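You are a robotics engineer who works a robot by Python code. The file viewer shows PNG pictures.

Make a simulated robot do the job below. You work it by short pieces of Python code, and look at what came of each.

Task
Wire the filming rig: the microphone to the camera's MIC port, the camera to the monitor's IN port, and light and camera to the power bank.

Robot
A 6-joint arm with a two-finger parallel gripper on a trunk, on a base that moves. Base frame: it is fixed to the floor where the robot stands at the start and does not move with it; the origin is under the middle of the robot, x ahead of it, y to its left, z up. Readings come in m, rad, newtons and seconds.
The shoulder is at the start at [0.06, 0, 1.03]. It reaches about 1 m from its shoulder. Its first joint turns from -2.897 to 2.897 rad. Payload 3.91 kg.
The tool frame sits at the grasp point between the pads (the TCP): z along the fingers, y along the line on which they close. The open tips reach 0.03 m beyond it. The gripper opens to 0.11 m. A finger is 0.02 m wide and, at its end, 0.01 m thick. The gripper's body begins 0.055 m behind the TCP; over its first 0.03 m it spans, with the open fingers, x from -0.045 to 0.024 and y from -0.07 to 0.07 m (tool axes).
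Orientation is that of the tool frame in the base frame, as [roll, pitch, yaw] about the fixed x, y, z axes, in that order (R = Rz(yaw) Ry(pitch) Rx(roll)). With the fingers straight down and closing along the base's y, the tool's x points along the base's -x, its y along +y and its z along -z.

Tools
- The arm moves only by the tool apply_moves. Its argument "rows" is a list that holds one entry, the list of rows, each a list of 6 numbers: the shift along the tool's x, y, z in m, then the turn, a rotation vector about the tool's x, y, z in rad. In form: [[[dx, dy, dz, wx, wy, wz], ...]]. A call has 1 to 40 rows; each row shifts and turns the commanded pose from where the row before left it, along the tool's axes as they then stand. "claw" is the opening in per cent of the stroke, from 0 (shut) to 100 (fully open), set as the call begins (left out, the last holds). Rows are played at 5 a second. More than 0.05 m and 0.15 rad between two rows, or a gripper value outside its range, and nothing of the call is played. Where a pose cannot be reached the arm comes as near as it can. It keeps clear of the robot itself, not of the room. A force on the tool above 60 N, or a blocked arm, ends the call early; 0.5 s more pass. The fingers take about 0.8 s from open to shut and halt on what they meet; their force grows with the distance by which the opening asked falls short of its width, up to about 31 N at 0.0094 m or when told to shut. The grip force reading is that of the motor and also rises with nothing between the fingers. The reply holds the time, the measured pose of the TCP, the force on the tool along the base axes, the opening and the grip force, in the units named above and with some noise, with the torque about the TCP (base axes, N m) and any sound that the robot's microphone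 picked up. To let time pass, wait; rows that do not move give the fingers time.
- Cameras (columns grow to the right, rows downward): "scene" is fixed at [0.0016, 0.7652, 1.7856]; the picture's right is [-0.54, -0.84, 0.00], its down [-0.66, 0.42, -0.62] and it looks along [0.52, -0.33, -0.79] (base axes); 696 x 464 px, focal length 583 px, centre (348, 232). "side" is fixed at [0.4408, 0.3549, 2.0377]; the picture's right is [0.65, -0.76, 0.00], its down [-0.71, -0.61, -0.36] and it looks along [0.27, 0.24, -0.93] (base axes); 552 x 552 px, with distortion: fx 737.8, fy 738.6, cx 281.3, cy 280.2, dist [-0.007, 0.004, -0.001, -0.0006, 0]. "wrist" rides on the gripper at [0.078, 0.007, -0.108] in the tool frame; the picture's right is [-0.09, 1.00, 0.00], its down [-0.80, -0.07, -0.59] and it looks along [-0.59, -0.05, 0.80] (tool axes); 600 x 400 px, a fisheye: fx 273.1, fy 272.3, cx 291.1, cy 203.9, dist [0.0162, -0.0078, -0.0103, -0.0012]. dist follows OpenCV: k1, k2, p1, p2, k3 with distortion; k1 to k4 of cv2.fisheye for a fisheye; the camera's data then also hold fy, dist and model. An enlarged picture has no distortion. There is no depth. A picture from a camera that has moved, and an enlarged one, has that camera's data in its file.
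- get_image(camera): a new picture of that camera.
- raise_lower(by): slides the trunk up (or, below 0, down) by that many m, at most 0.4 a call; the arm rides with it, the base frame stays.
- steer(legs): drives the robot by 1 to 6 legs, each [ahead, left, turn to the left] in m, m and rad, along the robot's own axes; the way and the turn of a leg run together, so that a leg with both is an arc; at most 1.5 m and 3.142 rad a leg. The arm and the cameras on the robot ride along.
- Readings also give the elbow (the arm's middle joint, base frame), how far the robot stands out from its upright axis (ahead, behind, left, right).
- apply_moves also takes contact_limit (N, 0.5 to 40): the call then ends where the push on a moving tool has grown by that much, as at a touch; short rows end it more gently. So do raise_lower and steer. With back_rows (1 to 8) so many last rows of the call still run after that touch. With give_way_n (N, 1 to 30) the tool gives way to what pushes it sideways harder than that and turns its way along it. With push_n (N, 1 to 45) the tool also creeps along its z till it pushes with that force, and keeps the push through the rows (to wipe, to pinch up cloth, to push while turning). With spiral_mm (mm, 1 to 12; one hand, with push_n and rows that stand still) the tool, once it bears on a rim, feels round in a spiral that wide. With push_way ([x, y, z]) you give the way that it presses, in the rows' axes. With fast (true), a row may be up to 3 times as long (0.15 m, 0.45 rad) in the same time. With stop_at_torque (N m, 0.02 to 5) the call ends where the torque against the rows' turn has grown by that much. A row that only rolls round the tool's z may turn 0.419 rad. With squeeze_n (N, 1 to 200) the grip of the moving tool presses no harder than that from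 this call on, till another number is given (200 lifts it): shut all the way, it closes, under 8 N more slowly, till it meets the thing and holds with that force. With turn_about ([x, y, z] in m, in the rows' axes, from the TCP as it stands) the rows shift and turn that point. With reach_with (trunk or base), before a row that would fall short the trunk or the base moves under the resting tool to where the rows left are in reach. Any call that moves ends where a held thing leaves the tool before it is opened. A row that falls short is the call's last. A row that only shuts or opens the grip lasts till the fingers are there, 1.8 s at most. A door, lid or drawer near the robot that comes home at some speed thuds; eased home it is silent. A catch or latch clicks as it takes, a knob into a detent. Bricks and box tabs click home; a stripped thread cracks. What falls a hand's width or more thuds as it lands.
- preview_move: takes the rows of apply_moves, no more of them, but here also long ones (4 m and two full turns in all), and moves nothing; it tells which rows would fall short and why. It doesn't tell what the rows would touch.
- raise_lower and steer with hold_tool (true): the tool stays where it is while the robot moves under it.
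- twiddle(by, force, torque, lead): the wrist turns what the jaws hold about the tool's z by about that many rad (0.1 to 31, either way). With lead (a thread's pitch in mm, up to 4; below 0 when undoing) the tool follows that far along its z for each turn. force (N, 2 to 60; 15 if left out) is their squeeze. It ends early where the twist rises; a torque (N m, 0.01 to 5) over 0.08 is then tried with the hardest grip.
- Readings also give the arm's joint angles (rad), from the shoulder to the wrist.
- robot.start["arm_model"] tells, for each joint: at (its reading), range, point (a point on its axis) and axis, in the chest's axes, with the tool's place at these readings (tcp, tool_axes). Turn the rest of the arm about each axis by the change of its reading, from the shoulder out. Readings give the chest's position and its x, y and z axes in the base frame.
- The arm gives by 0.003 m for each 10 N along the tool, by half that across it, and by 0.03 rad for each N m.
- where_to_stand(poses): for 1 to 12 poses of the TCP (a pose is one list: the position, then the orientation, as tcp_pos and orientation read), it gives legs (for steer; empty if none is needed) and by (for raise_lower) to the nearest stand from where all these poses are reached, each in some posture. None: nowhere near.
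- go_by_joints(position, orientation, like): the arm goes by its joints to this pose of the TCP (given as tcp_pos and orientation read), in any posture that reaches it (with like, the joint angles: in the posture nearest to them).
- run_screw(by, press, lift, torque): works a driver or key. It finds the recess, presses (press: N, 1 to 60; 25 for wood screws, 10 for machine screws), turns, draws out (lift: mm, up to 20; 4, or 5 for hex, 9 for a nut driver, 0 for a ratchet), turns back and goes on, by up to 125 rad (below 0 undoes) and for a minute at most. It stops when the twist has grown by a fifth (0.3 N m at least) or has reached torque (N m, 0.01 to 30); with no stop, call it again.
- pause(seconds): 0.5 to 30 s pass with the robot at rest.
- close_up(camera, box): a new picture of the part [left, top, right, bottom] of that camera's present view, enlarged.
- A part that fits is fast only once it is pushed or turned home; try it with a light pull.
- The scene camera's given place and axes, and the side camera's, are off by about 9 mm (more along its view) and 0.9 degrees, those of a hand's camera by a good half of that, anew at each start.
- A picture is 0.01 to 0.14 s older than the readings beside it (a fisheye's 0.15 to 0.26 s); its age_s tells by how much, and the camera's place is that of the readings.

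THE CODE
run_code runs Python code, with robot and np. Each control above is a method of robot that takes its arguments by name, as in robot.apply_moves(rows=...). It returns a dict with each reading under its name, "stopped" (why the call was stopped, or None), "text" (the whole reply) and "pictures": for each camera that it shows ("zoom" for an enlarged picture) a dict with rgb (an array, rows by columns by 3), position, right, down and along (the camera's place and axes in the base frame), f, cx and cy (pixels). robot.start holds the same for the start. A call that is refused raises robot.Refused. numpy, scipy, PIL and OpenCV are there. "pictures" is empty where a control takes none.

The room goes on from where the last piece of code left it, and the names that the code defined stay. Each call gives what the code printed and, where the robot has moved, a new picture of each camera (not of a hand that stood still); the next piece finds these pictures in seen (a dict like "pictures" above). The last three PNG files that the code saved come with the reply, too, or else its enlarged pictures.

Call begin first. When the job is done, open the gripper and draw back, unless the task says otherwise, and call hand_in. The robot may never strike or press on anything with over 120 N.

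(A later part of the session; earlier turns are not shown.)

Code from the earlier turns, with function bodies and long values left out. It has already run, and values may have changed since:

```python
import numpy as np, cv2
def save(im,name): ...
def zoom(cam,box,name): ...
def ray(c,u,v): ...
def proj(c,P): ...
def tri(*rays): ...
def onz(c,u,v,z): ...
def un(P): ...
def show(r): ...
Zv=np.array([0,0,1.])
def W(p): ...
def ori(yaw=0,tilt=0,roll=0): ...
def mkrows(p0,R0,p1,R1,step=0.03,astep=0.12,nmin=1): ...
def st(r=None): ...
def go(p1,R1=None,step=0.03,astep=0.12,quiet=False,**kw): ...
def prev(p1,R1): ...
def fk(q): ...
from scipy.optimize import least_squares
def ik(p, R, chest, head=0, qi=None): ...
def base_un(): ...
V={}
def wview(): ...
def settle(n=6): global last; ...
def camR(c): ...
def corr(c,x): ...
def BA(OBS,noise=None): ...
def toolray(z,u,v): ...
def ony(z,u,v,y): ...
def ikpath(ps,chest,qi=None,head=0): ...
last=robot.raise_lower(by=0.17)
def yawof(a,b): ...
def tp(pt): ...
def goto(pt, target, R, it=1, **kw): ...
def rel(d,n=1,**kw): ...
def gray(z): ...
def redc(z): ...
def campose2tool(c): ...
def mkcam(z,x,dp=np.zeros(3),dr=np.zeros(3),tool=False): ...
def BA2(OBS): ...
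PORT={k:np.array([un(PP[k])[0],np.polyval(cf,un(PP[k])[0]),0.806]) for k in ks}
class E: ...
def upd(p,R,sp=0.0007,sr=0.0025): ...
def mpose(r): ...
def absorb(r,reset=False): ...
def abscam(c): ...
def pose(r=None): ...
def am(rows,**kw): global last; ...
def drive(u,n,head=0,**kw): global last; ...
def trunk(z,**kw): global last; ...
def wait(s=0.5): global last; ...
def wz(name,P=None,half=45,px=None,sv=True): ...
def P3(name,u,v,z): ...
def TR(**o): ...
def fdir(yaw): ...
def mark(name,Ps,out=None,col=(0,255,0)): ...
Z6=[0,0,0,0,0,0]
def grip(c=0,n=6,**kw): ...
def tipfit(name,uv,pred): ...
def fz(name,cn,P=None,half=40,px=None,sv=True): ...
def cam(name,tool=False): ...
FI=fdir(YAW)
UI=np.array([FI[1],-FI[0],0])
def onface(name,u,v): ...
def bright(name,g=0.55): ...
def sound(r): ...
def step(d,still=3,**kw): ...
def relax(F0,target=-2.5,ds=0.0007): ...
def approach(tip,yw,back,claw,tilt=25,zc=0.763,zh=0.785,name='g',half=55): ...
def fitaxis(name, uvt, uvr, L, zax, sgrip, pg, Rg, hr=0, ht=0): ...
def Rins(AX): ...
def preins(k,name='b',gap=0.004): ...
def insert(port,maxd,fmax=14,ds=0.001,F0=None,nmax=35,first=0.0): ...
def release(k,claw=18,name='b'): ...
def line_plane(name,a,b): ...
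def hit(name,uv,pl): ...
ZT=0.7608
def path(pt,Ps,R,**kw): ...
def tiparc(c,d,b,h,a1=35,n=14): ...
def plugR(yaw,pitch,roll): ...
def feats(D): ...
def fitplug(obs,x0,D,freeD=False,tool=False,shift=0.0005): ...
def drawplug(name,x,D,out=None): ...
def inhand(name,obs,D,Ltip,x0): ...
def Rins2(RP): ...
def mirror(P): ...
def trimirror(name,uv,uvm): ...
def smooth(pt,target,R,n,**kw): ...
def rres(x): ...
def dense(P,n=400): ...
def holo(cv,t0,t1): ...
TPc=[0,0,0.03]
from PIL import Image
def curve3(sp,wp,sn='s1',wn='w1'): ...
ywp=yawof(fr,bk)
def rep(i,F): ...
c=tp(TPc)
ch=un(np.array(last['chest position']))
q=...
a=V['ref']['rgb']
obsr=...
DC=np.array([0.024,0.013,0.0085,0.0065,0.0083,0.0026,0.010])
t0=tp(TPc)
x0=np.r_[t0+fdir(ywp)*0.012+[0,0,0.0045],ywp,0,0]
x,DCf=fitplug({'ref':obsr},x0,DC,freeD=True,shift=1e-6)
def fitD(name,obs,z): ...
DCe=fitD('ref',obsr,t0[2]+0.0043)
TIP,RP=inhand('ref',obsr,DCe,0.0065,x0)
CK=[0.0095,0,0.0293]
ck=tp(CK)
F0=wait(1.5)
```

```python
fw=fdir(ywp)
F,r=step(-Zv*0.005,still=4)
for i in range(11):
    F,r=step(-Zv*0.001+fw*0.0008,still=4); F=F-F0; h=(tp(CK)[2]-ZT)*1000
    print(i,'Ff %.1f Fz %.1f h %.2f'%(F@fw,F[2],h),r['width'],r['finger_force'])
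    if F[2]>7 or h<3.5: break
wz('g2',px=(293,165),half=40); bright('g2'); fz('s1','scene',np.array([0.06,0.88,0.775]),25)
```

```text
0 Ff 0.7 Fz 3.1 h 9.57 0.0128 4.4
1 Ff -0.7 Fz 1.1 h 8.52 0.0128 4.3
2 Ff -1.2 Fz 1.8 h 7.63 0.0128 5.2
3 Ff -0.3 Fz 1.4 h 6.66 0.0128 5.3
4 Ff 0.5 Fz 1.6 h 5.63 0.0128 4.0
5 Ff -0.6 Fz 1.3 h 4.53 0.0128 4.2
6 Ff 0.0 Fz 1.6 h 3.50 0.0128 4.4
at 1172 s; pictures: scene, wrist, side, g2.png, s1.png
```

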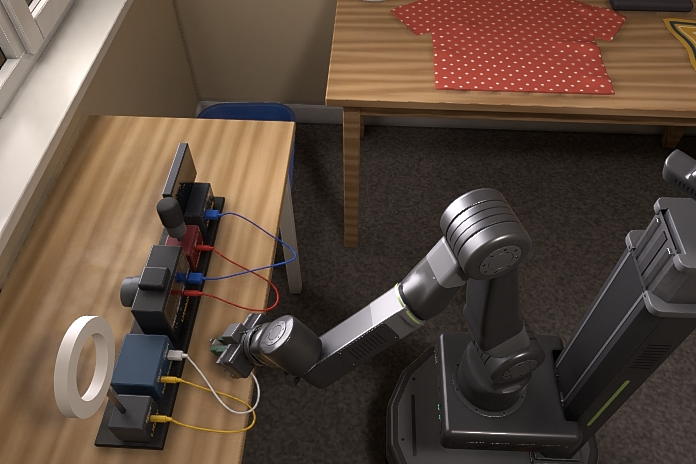

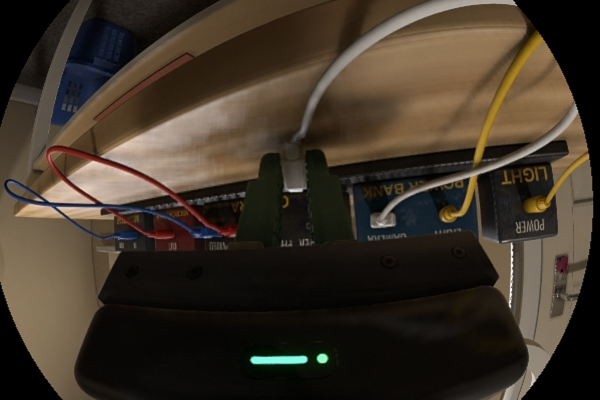

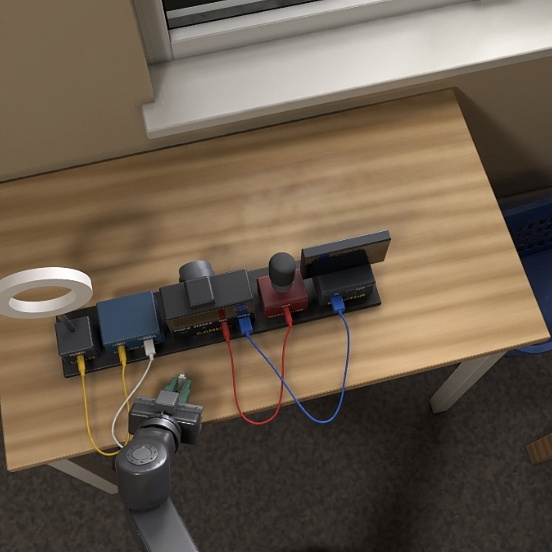

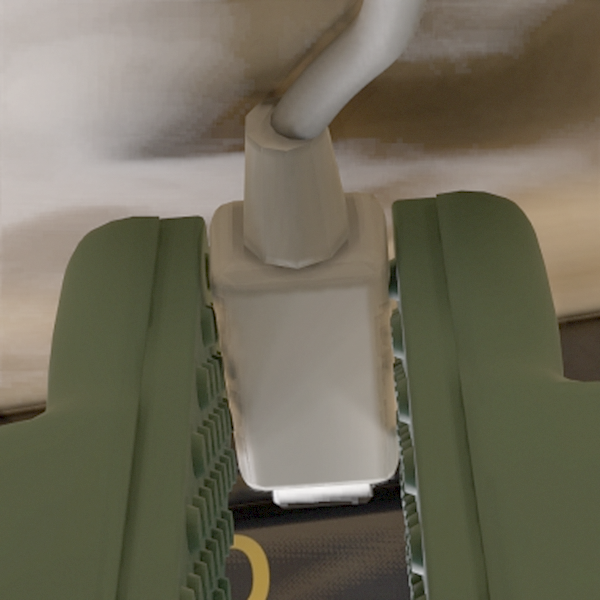

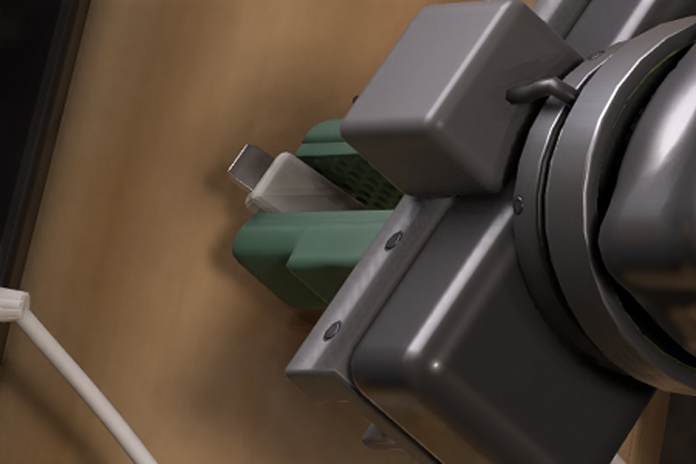

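```python
rel(Zv*0.012,4)
ck=tp(CK)
goto(CK,[ck[0]+0.005,ck[1],ZT+0.02],ori(ywp,24),step=0.004,astep=0.06); wait(1)
wz('g2',px=(293,165),half=40); 
a=V['g2']['rgb']; 
save(np.array(Image.fromarray(a[60:360,150:450]).resize((900,900),Image.LANCZOS)),'a.png')
save(np.array(Image.fromarray(a[300:600,150:450]).resize((900,900),Image.LANCZOS)),'b.png')
```

```text
t 1173.4 tcp [0.0581 0.8692 0.803 ] F [ 0.4  0.9 -0.6] Tq [ 0.04 -0.02 -0.03] w 0.0128 ff 4.4 stop None
t 1175.3 tcp [0.0679 0.8805 0.8113] F [ 0.3  0.7 -0.1] Tq [0.   0.   0.01] w 0.0128 ff 5.0 stop None
   pt err mm [-0.18  0.17 -0.17] rot [-0.04 -0.01 -0.03]
at 1176 s; pictures: scene, wrist, side, g2.png, a.png, b.png
```

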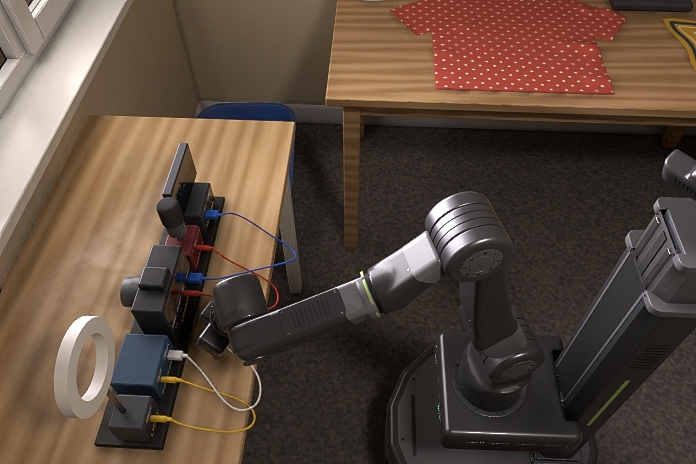

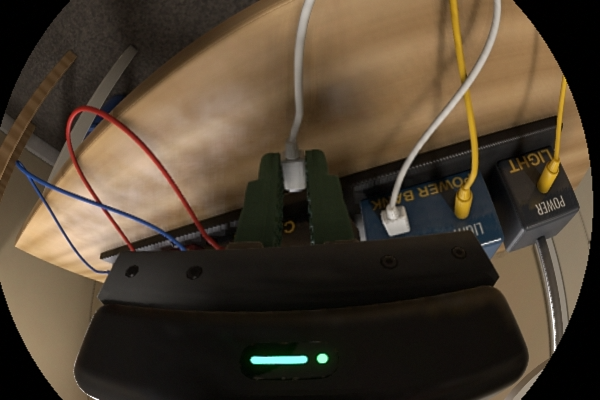

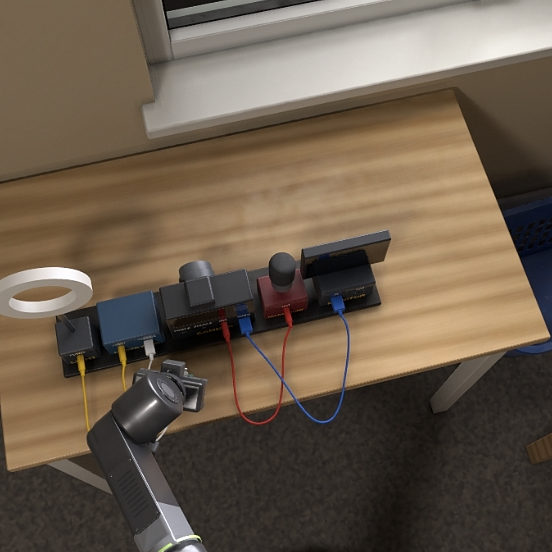

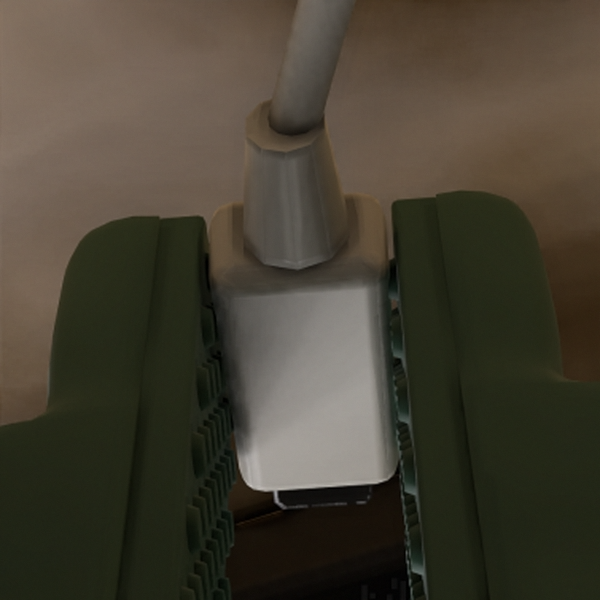

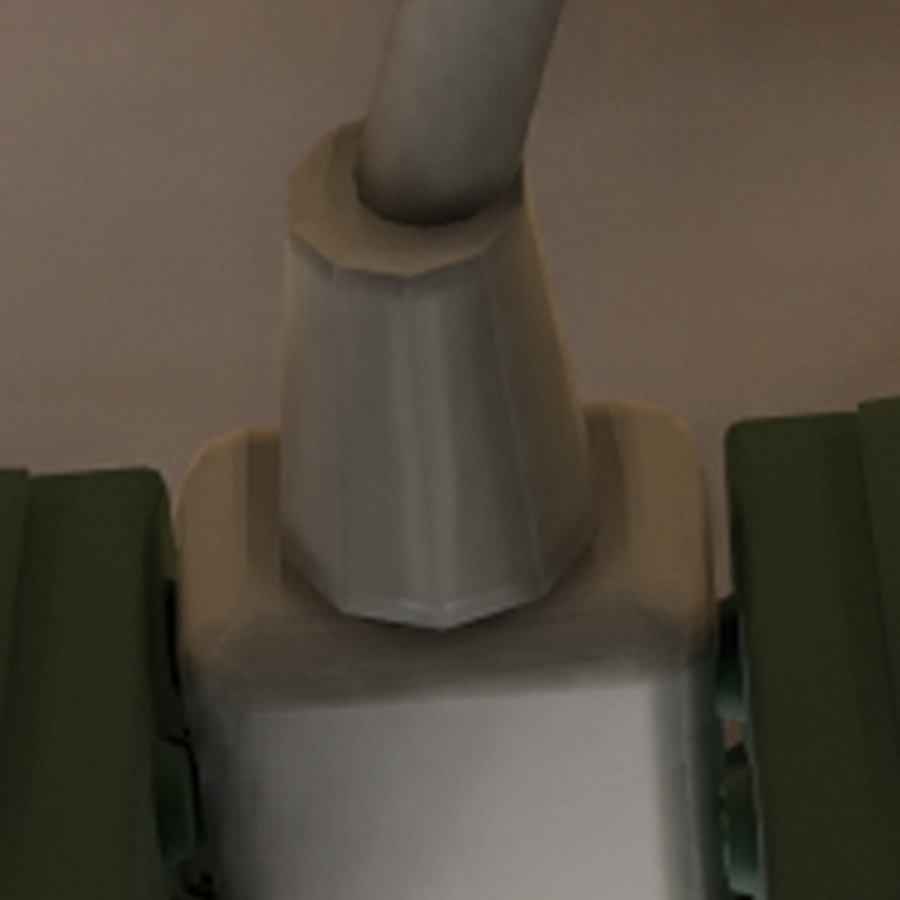

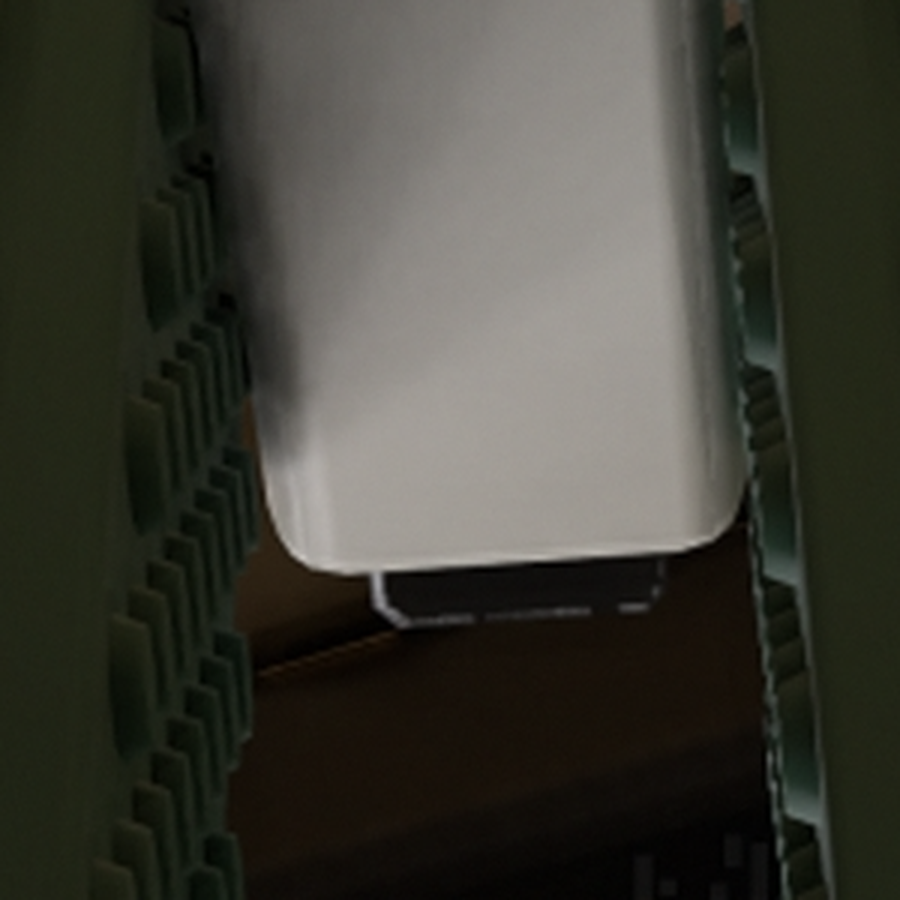

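```python
obs=dict(FR=(238,490),FL=(399,483),BR=(212,291),BL=(388,281),bR=(211,205),bL=(383,192),MR=(276,509),ML=(374,503),RE=(285,125))
t0=tp(TPc); x0=np.r_[t0+fdir(ywp)*0.012+[0,0,0.001],ywp,0,0]
pg,Rg=pose()
TIP,RP=inhand('g2',obs,DCe,0.0065,x0); print(TIP,RP)
r=am([Z6]*6,claw=0,squeeze_n=200); st(); wait(1); print(last['width'],last['finger_force'])
wz('g3',px=(293,165),half=40); bright('g3')
```

```text
pos [0.0767 0.9005 0.7914] ypr [-24.4   4.    1. ] sd [0.2 0.4 0.6] dims [24.7 13.2  9.   6.3  8.2  2.6 10.3] rms 0.73
front at grasp [0.0767 0.9005 0.7914]
[-0.018  -0.      0.0293] [[-0.9398 -0.0099 -0.3415]
 [-0.0042  0.9998 -0.0176]
 [ 0.3416 -0.0151 -0.9397]]
t 1177.6 tcp [0.0676 0.8807 0.8112] F [0.3 0.7 0. ] Tq [-0.04 -0.   -0.01] w 0.0121 ff 31.1 stop None
0.0121 31.0
at 1179 s; pictures: scene, wrist, side, g2.png, g3.png
```

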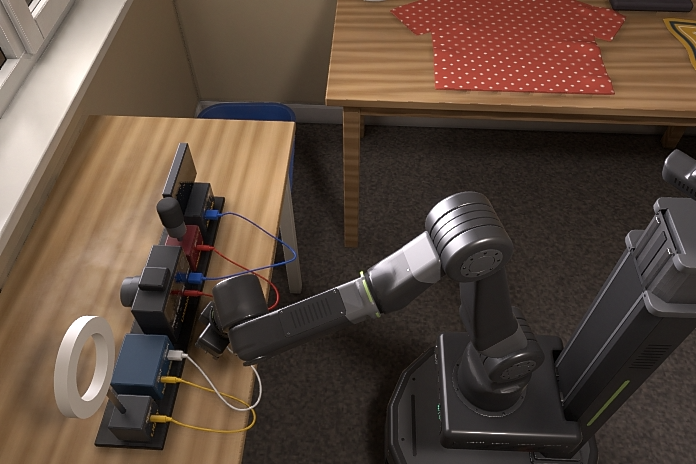

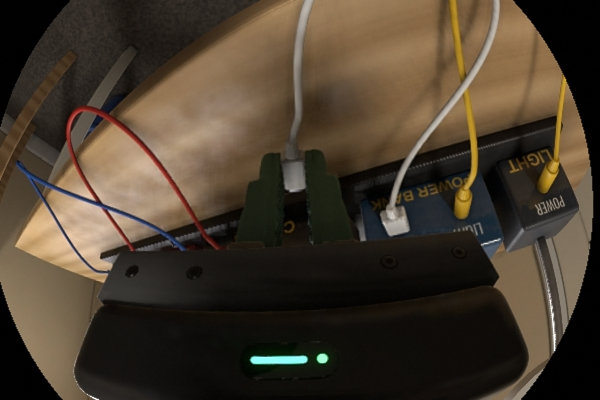

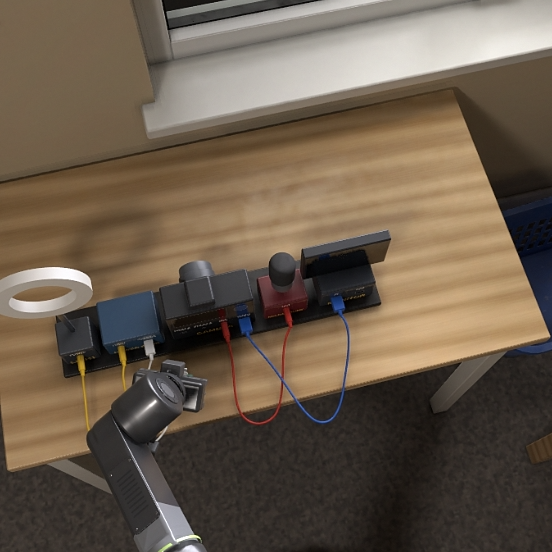

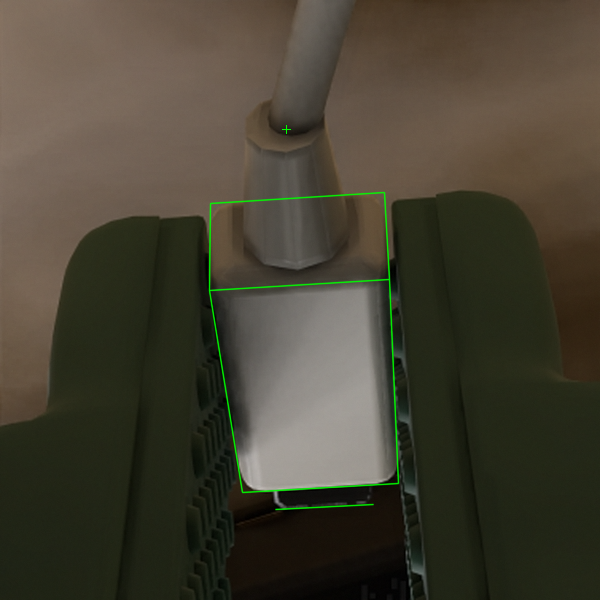

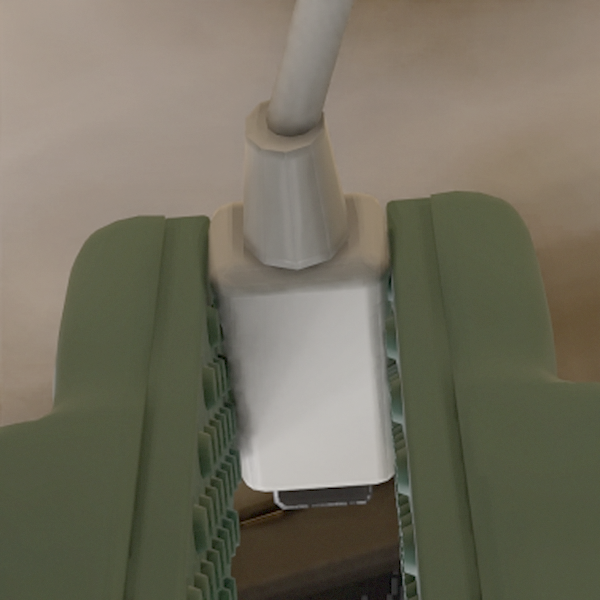

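```python
r=am([Z6]*6,claw=0,squeeze_n=7); st(); wait(0.5); print(last['width'],last['finger_force'])
ck=tp(CK)
goto(CK,[ck[0],ck[1],ZT+0.010],ori(ywp,50),step=0.004,astep=0.06); F0=wait(1.5)
F,r=step(-Zv*0.004,still=4)
for i in range(8):
    F,r=step(-Zv*0.0007,still=4); F=F-F0; h=(tp(CK)[2]-ZT)*1000
    print(i,'Ff %.1f Fz %.1f h %.2f'%(F@fw,F[2],h),r['width'],r['finger_force'])
    if F[2]>5 or h<1.9: break
rel(Zv*0.012,4)
ck=tp(CK)
goto(CK,[ck[0]+0.005,ck[1],ZT+0.022],ori(ywp,26),step=0.004,astep=0.06)
r=am([Z6]*6,claw=0,squeeze_n=200); st(); wait(1)
wz('g2',px=(293,165),half=40); bright('g2')
```

```text
t 1179.9 tcp [0.0676 0.8807 0.8111] F [ 0.1 -0.3 -1.2] Tq [ 0.04 -0.02  0.02] w 0.0127 ff 8.1 stop None
0.0127 7.7
t 1182.4 tcp [0.0622 0.8687 0.7969] F [-0.3  0.1  0.1] Tq [-0.03  0.02 -0.01] w 0.0127 ff 8.3 stop None
   pt err mm [-0.03  0.02  0.01] rot [0.01 0.01 0.03]
0 Ff 0.3 Fz -0.3 h 5.39 0.0127 8.0
1 Ff -0.5 Fz -0.4 h 4.80 0.0127 8.3
2 Ff 1.3 Fz 0.5 h 4.14 0.0127 8.5
3 Ff 1.2 Fz 0.2 h 3.35 0.0127 7.8
4 Ff 0.2 Fz 0.4 h 2.65 0.0127 7.9
5 Ff 0.9 Fz 0.7 h 2.29 0.0127 7.8
6 Ff 1.8 Fz 3.4 h 1.96 0.0127 8.4
7 Ff 1.4 Fz 3.2 h 1.26 0.0127 8.1
t 1194.9 tcp [0.0622 0.8687 0.8001] F [0.  0.1 0.6] Tq [ 0.   -0.04 -0.02] w 0.0127 ff 8.2 stop None
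t 1196.9 tcp [0.072  0.8796 0.8135] F [-0.1  0.3 -0.4] Tq [-0.01 -0.01 -0.01] w 0.0127 ff 8.2 stop None
   pt err mm [-0.04 -0.19  0.16] rot [-0.02  0.02 -0.03]
t 1198.1 tcp [0.0719 0.8795 0.8136] F [-0.   0.6  0.9] Tq [ 0.01 -0.01  0.  ] w 0.0118 ff 31.0 stop None
at 1199 s; pictures: scene, wrist, side, g2.png
```

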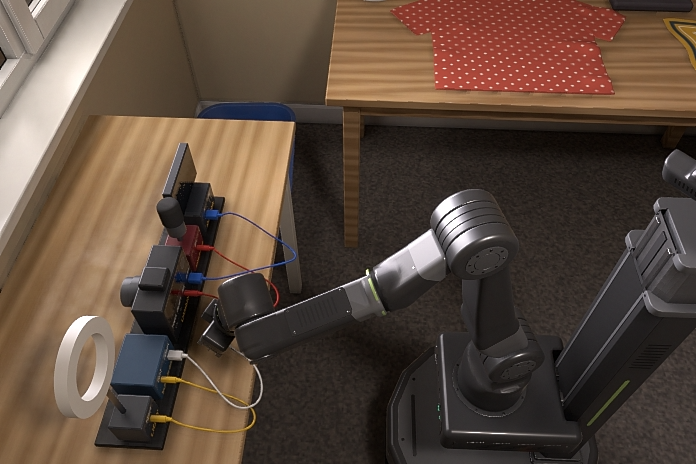

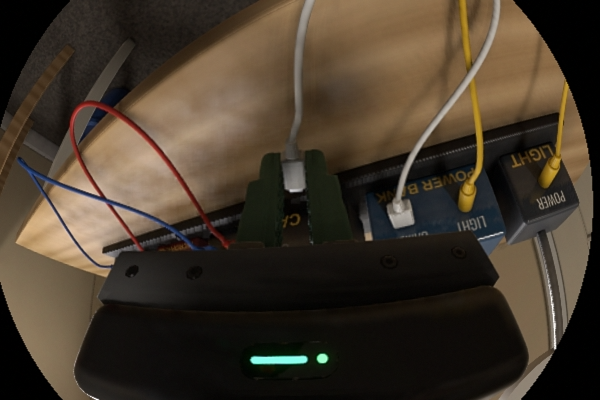

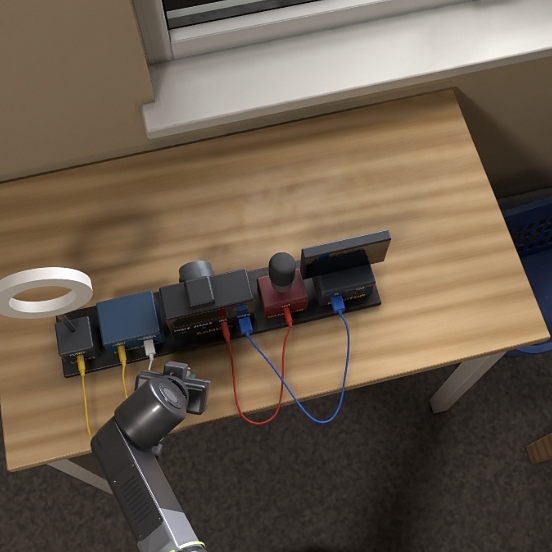

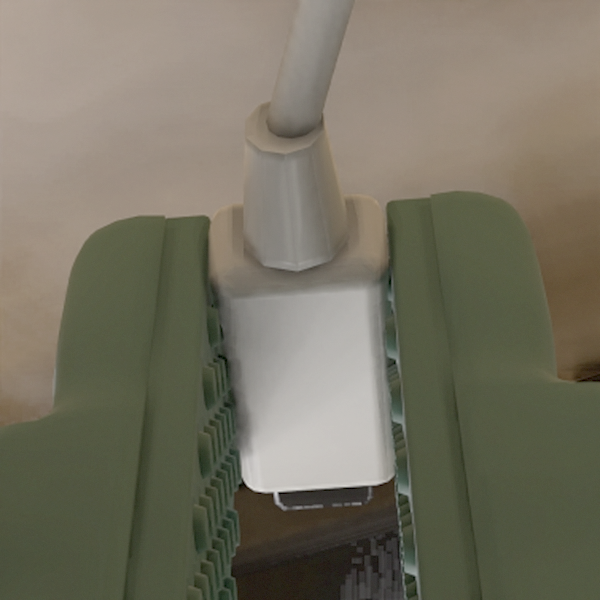

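```python
fz('s1','scene',np.array([0.12,0.98,0.87]),45); fz('d1','side',np.array([0.12,0.97,0.87]),60)
```

```text
at 1199 s; pictures: s1.png, d1.png
```

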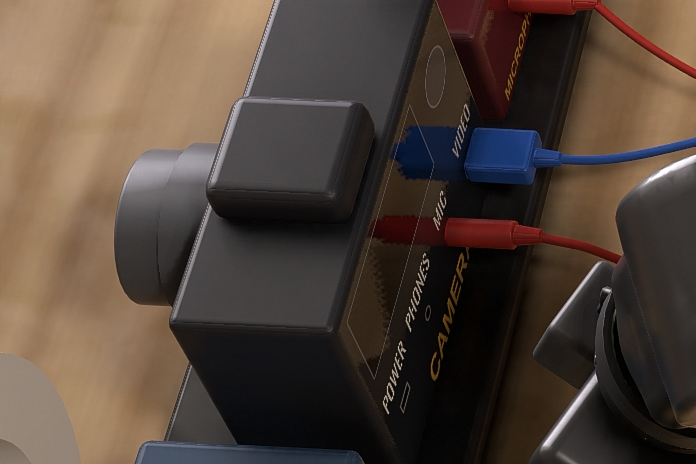

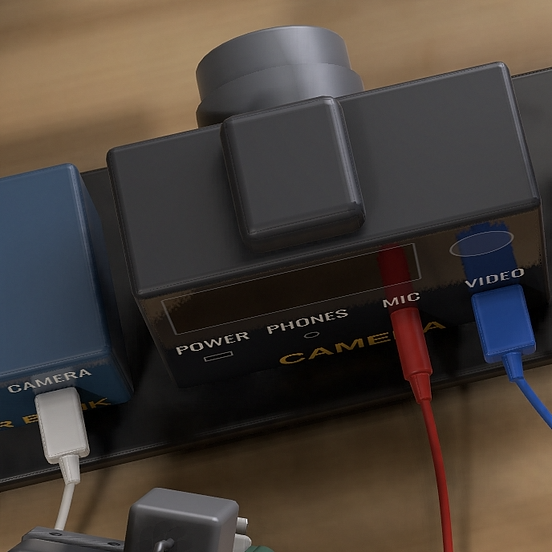

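```python
print('cam top front-left',TR(s1=(333,332),d1=(137,292)))
print('hump top front-left',TR(s1=(335,198),d1=(245,230)))
print('hump top front-right',TR(s1=(363,101),d1=(364,207)))
print('hump base front-left',TR(s1=(347,221),d1=(252,251)))
obs=dict(FR=(238,492),FL=(398,485),BR=(212,293),BL=(387,283),bR=(211,207),bL=(382,194),MR=(276,510),ML=(374,504),RE=(284,127))
t0=tp(TPc); x0=np.r_[t0+fdir(ywp)*0.012+[0,0,0.001],ywp,5,0]
pg,Rg=pose()
TIP,RP=inhand('g2',obs,DCe,0.0065,x0); print(TIP,RP)
RI=Rins2(RP); pI=PORT['CPW']+FI*0.0065-un(RI@TIP)
for nm,pt in dict(bodyfront=[-0.045,0,-0.055],plateR=[-0.024,-0.053,-0.055],finger=[-0.01,0,0.0293],back=[-0.045,0,-0.085]).items(): print(nm,pI+un(RI@np.array(pt)))
print(PORT['CPW'])
```

```text
cam top front-left (array([0.0718, 0.9707, 0.8843]), [0.0008, 0.0008])
hump top front-left (array([0.1149, 0.9764, 0.9025]), [0.0016, 0.0016])
hump top front-right (array([0.1576, 0.9761, 0.9002]), [0.0006, 0.0006])
hump base front-left (array([0.115 , 0.9749, 0.8872]), [0.0005, 0.0005])
pos [0.0812 0.9001 0.7944] ypr [-24.3   6.    1.1] sd [0.2 0.4 0.6] dims [24.7 13.2  9.   6.3  8.2  2.6 10.3] rms 0.77
front at grasp [0.0812 0.9001 0.7944]
[-0.0183 -0.      0.0295] [[-0.9403 -0.0091 -0.3401]
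 [-0.003   0.9998 -0.0186]
 [ 0.3402 -0.0165 -0.9402]]
bodyfront [0.0887 0.9696 0.8945]
plateR [0.1416 0.9493 0.8884]
finger [0.0903 0.9654 0.8034]
back [0.088  0.9594 0.9227]
[0.0903 0.9668 0.806 ]
at 1199 s; pictures: g2.png
```

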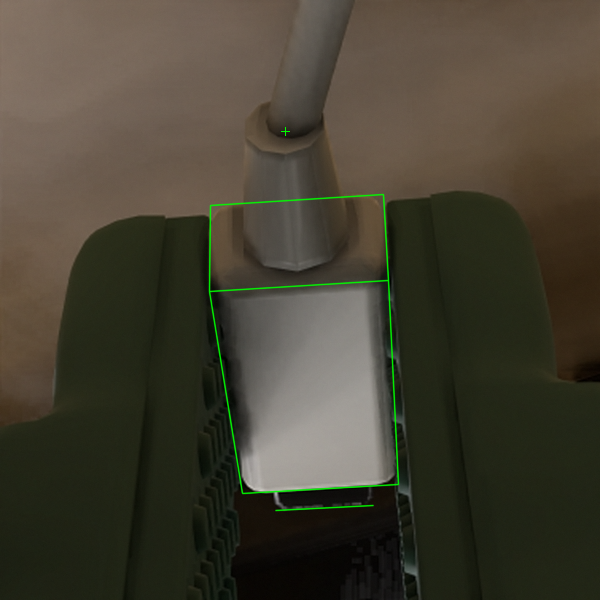

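```python
goto(TIP,PORT['CPW']-FI*0.045,RI,step=0.006,astep=0.06)
preins('CPW',gap=0.005)
```

```text
t 1201.1 tcp [0.0891 0.8946 0.8274] F [ 0.3 -0.   0.2] Tq [0.02 0.01 0.02] w 0.0118 ff 30.9 stop None
   pt err mm [ 0.21  0.12 -0.04] rot [0.03 0.01 0.  ]
t 1201.9 tcp [0.0894 0.9145 0.8274] F [0.5 0.5 0.6] Tq [-0.   -0.03 -0.04] w 0.0118 ff 31.1 stop None
   pt err mm [ 0.18  0.01 -0.11] rot [-0. -0.  0.]
t 1203.1 tcp [0.0897 0.9347 0.8275] F [-0.5  0.5 -0.8] Tq [ 0.02  0.01 -0.02] w 0.0118 ff 31.1 stop None
   pt err mm [ 0.23  0.22 -0.04] rot [ 0.01 -0.02 -0.  ]
at 1204 s; pictures: scene, wrist, side, b.png
```

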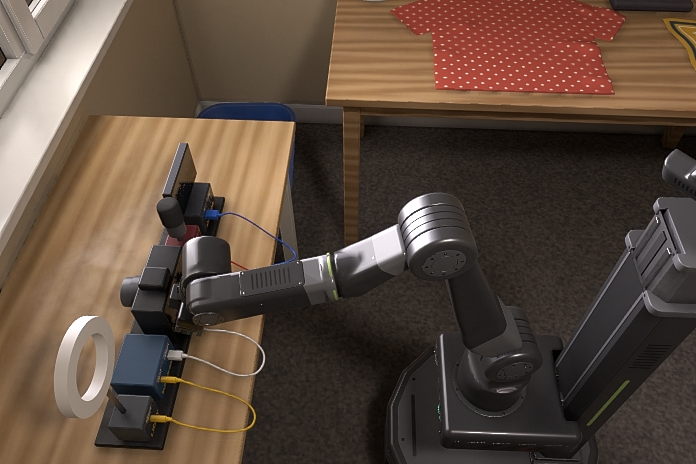

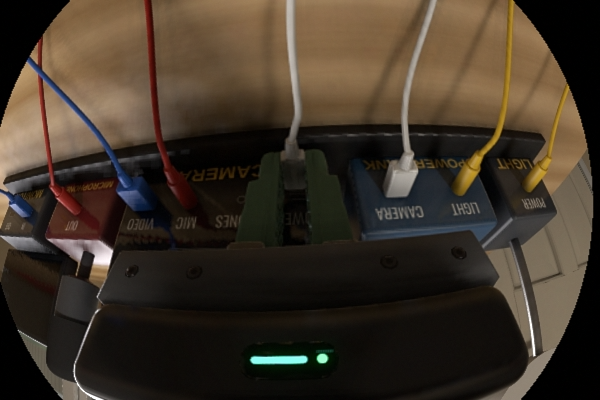

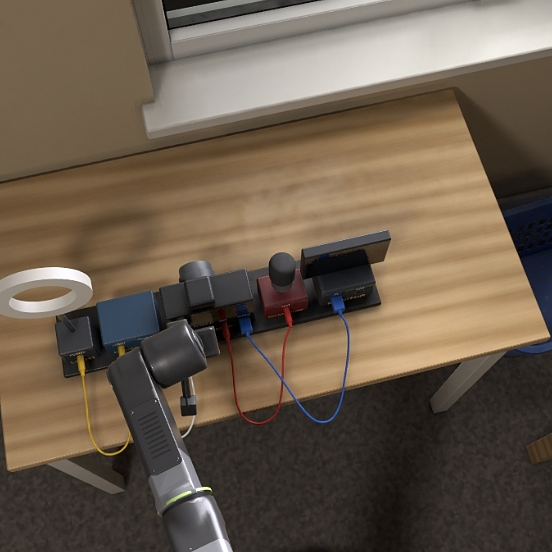

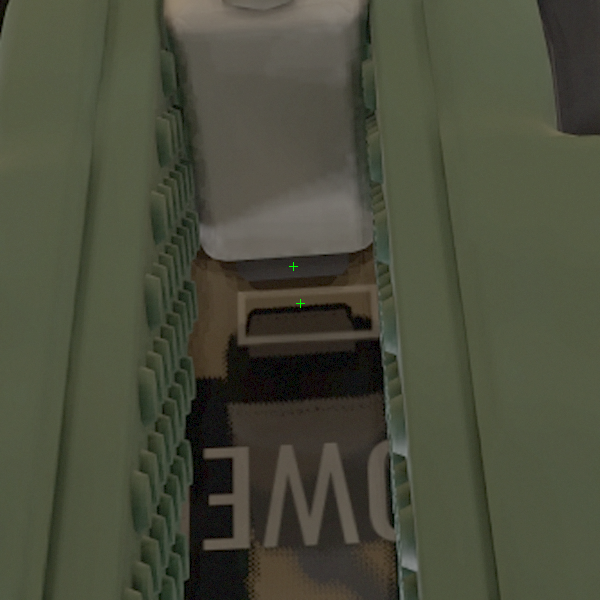

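```python
def big(name,box,out='a.png',n=4):
    acc=0
    for i in range(n):
        z=wz(name,PORT['CPW'],34,sv=False); acc=acc+z['rgb'].astype(float)
    a=(acc/n)[box[1]:box[3],box[0]:box[2]]; a=np.clip((a/np.percentile(a,99))**0.7*255,0,255).astype(np.uint8)
    save(np.array(Image.fromarray(a).resize(((box[2]-box[0])*4,(box[3]-box[1])*4),Image.LANCZOS)),out)
big('b',[180,220,420,430])
print(onface('b',308.5,315),PORT['CPW'],tp(TIP))
```

```text
[0.0897 0.9668 0.8071] [0.0903 0.9668 0.806 ] [0.0904 0.9621 0.8059]
at 1204 s; pictures: a.png
```

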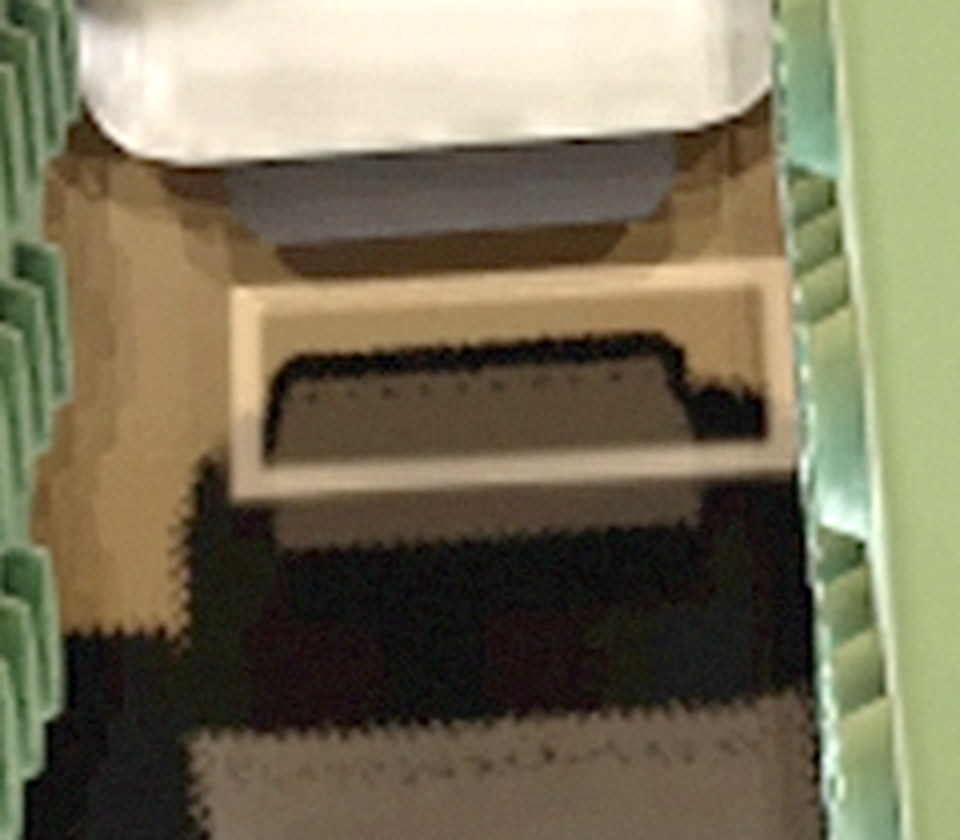

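```python
def mirror(name,a,b,box=(180,220)):
    a=np.array(a)/4+box; b=np.array(b)/4+box
    o,d=ray(cam(name),*a); o=un(o); d=un(d)
    P=onface(name,*b); o2,d2=ray(cam(name),*b); d2=un(d2); d2=d2-2*(d2@FI)*FI
    A=np.stack([d,-d2],1); t=np.linalg.lstsq(A,P-o,rcond=None)[0]
    return (o+d*t[0]+P+d2*t[1])/2
pt=onface('b',512/4+180,378/4+220)
for nm,a,b,dz in [('tip',(460,232),(474,369),0.0006),('body',(433,149),(505,714),0.004)]:
    X=mirror('b',a,b); d=X-Zv*dz-pt; print(nm,'ax %.2f lat %.2f z %.2f'%(d@FI*1000,d@UI*1000,d[2]*1000))
```

```text
tip ax -2.27 lat 0.81 z -2.44
body ax -9.46 lat 0.82 z -2.52
at 1204 s; pictures: none, as the robot has not moved
```

```python
step(Zv*0.0024-UI*0.0008,still=5); wait(0.7)
big('b',[180,220,420,430])
```

```text
at 1206 s; pictures: scene, wrist, side, a.png
```

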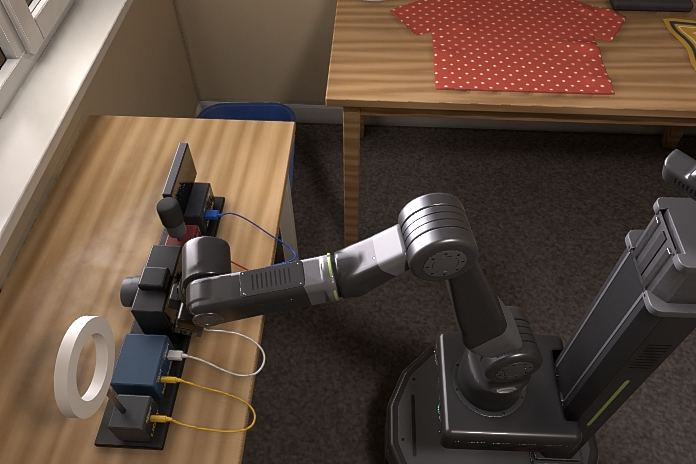

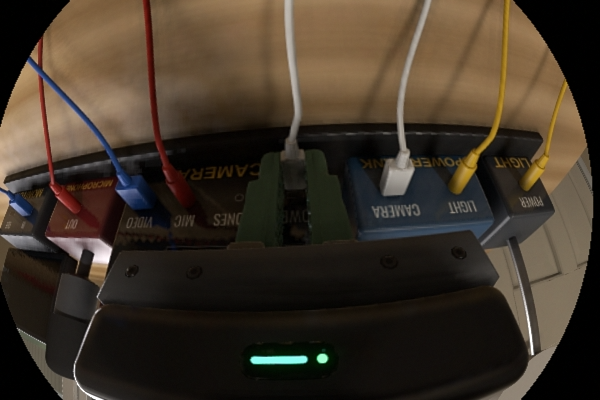

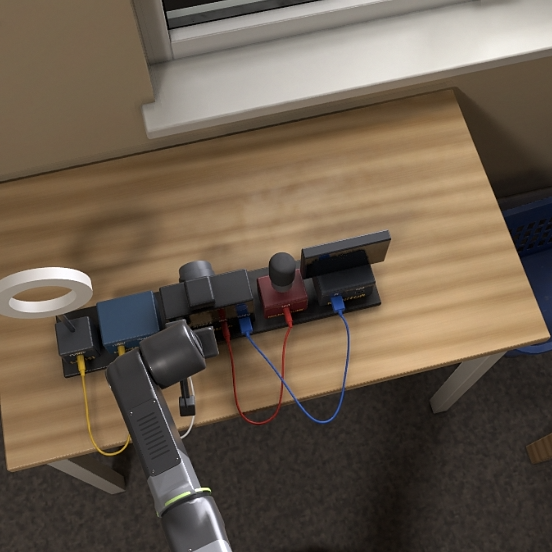

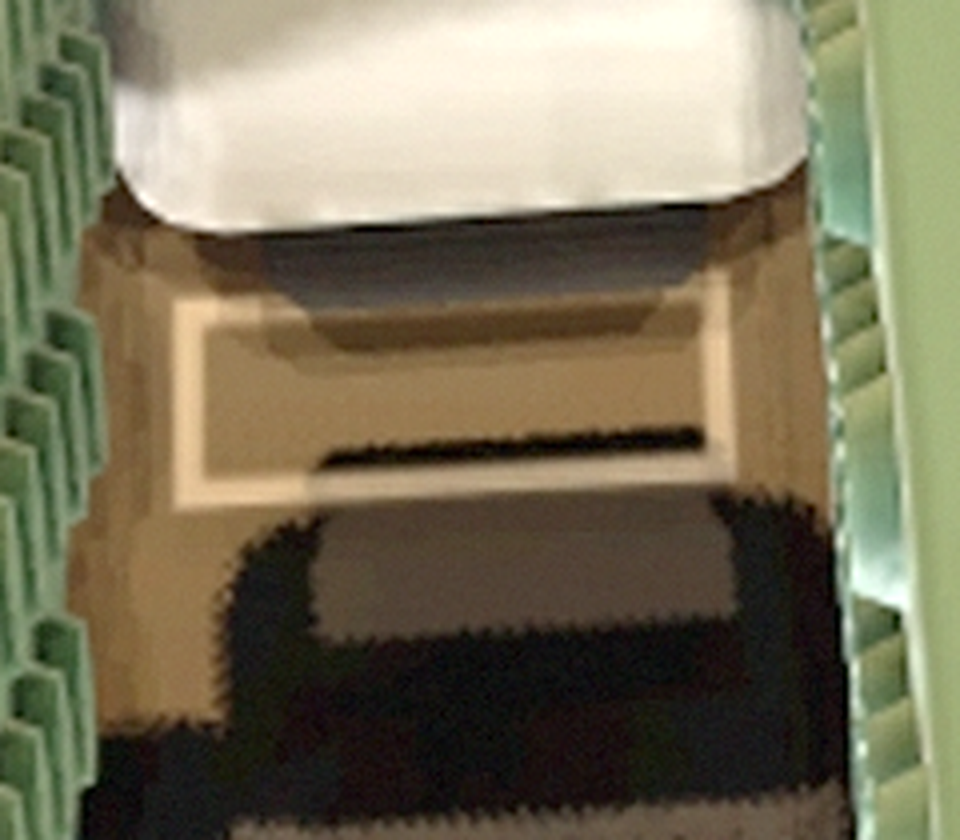

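```python
pt=onface('b',454/4+180,391/4+220); print(pt,tp(TIP))
for nm,a,b,dz in [('tip',(497,301),(515,460),0.0006),('body',(468,218),(540,806),0.004)]:
    X=mirror('b',a,b); d=X-Zv*dz-pt; print(nm,'ax %.2f lat %.2f z %.2f'%(d@FI*1000,d@UI*1000,d[2]*1000))
print([un(mpose(robot.pause(seconds=0.5))[0]) for i in range(2)], un(pose()[0]))
```

```text
[0.0907 0.9668 0.8077] [0.0897 0.962  0.808 ]
tip ax -2.64 lat -1.00 z -0.76
body ax -9.86 lat -0.92 z -0.81
[array([0.0897, 0.9348, 0.8285]), array([0.0897, 0.9348, 0.8285])] [0.0889 0.9347 0.8294]
at 1207 s; pictures: scene, wrist, side
```

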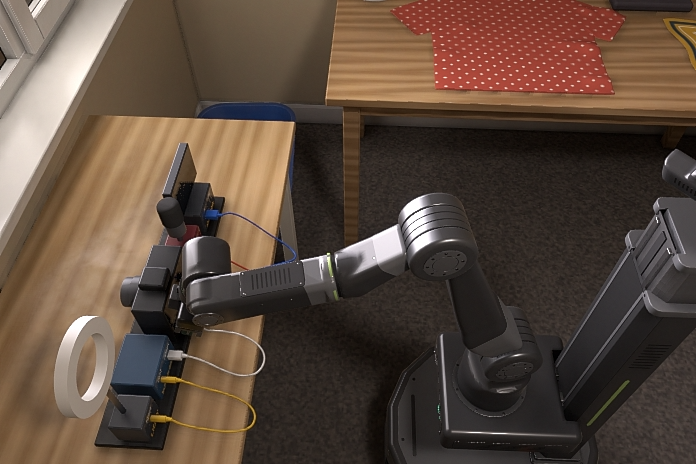

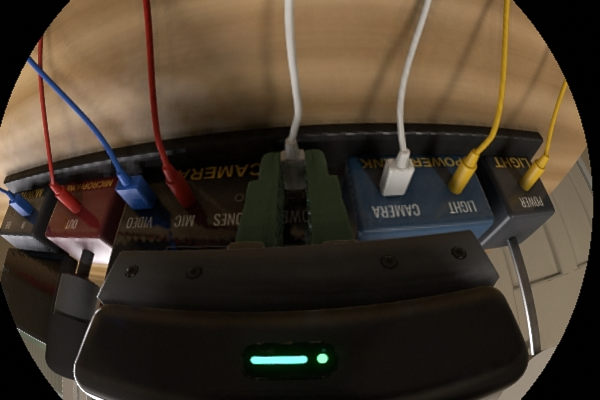

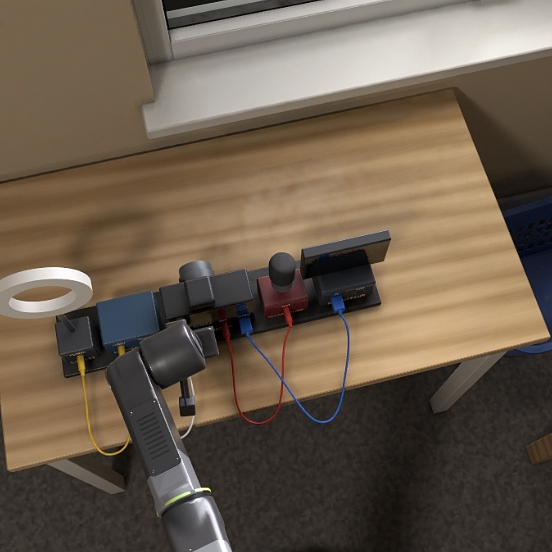

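```python
step(Zv*0.0006+UI*0.0006+FI*0.001,still=5); wait(0.7)
big('b',[180,220,420,430])
```

```text
at 1209 s; pictures: scene, wrist, side, a.png
```

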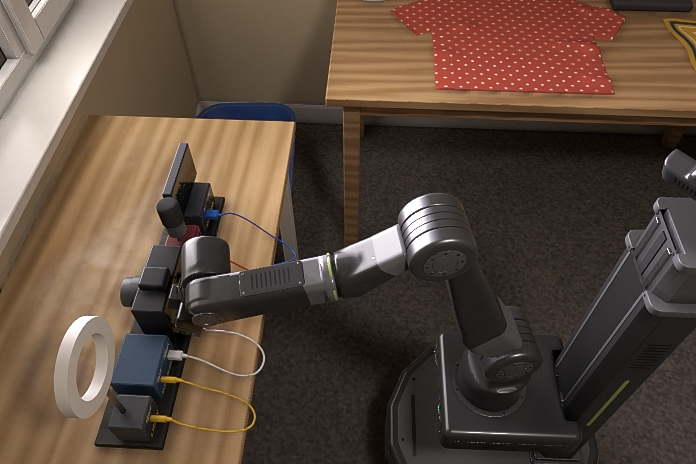

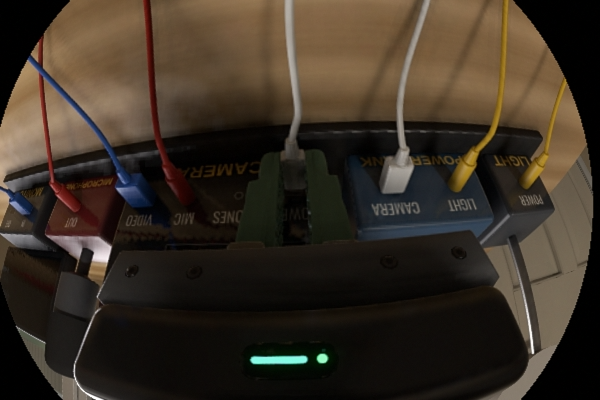

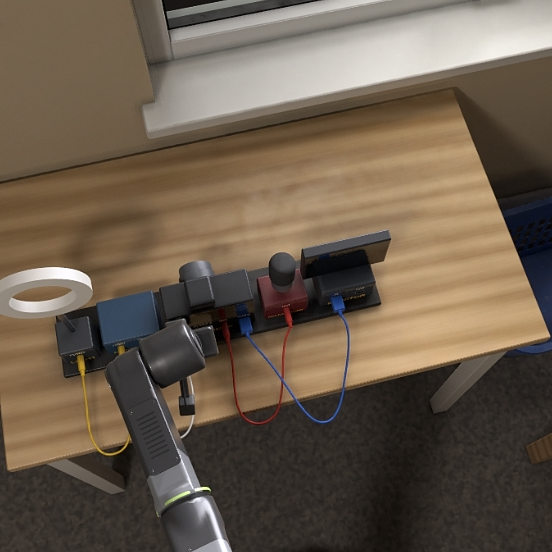

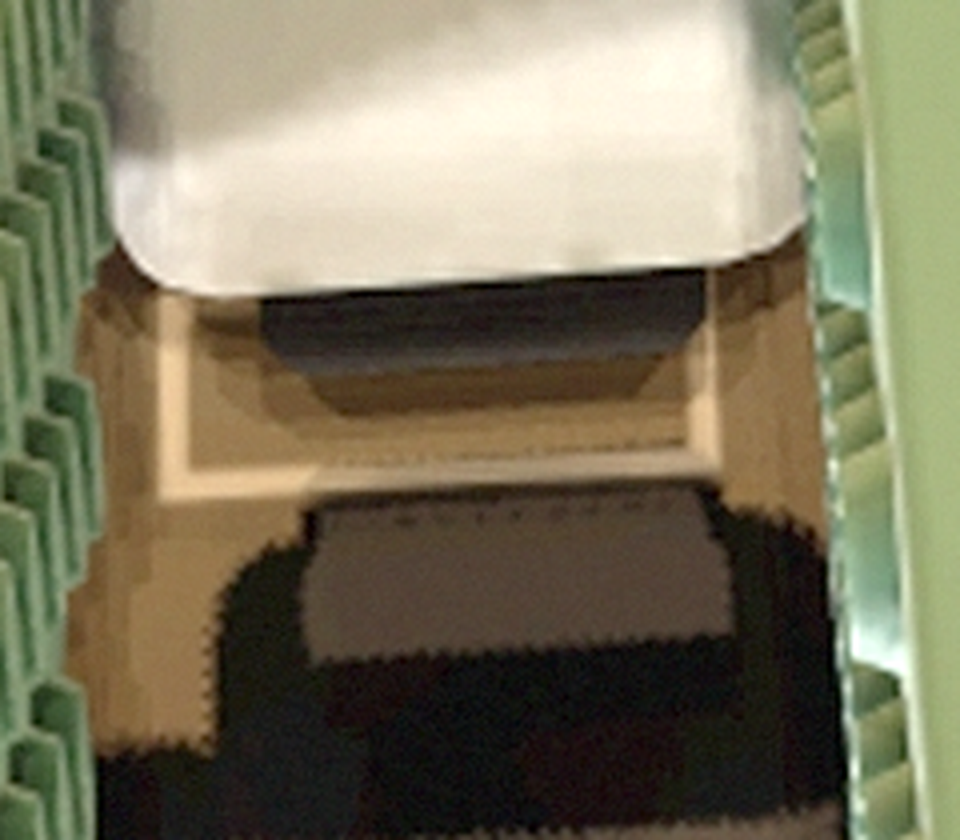

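```python
step(-Zv*0.0003+UI*0.0008,still=5); wait(0.7)
big('b',[180,220,420,430]); print(un(mpose(last)[0]),un(pose()[0]))
```

```text
[0.0892 0.9355 0.8286] [0.09   0.9357 0.8294]
at 1211 s; pictures: scene, wrist, side, a.png
```

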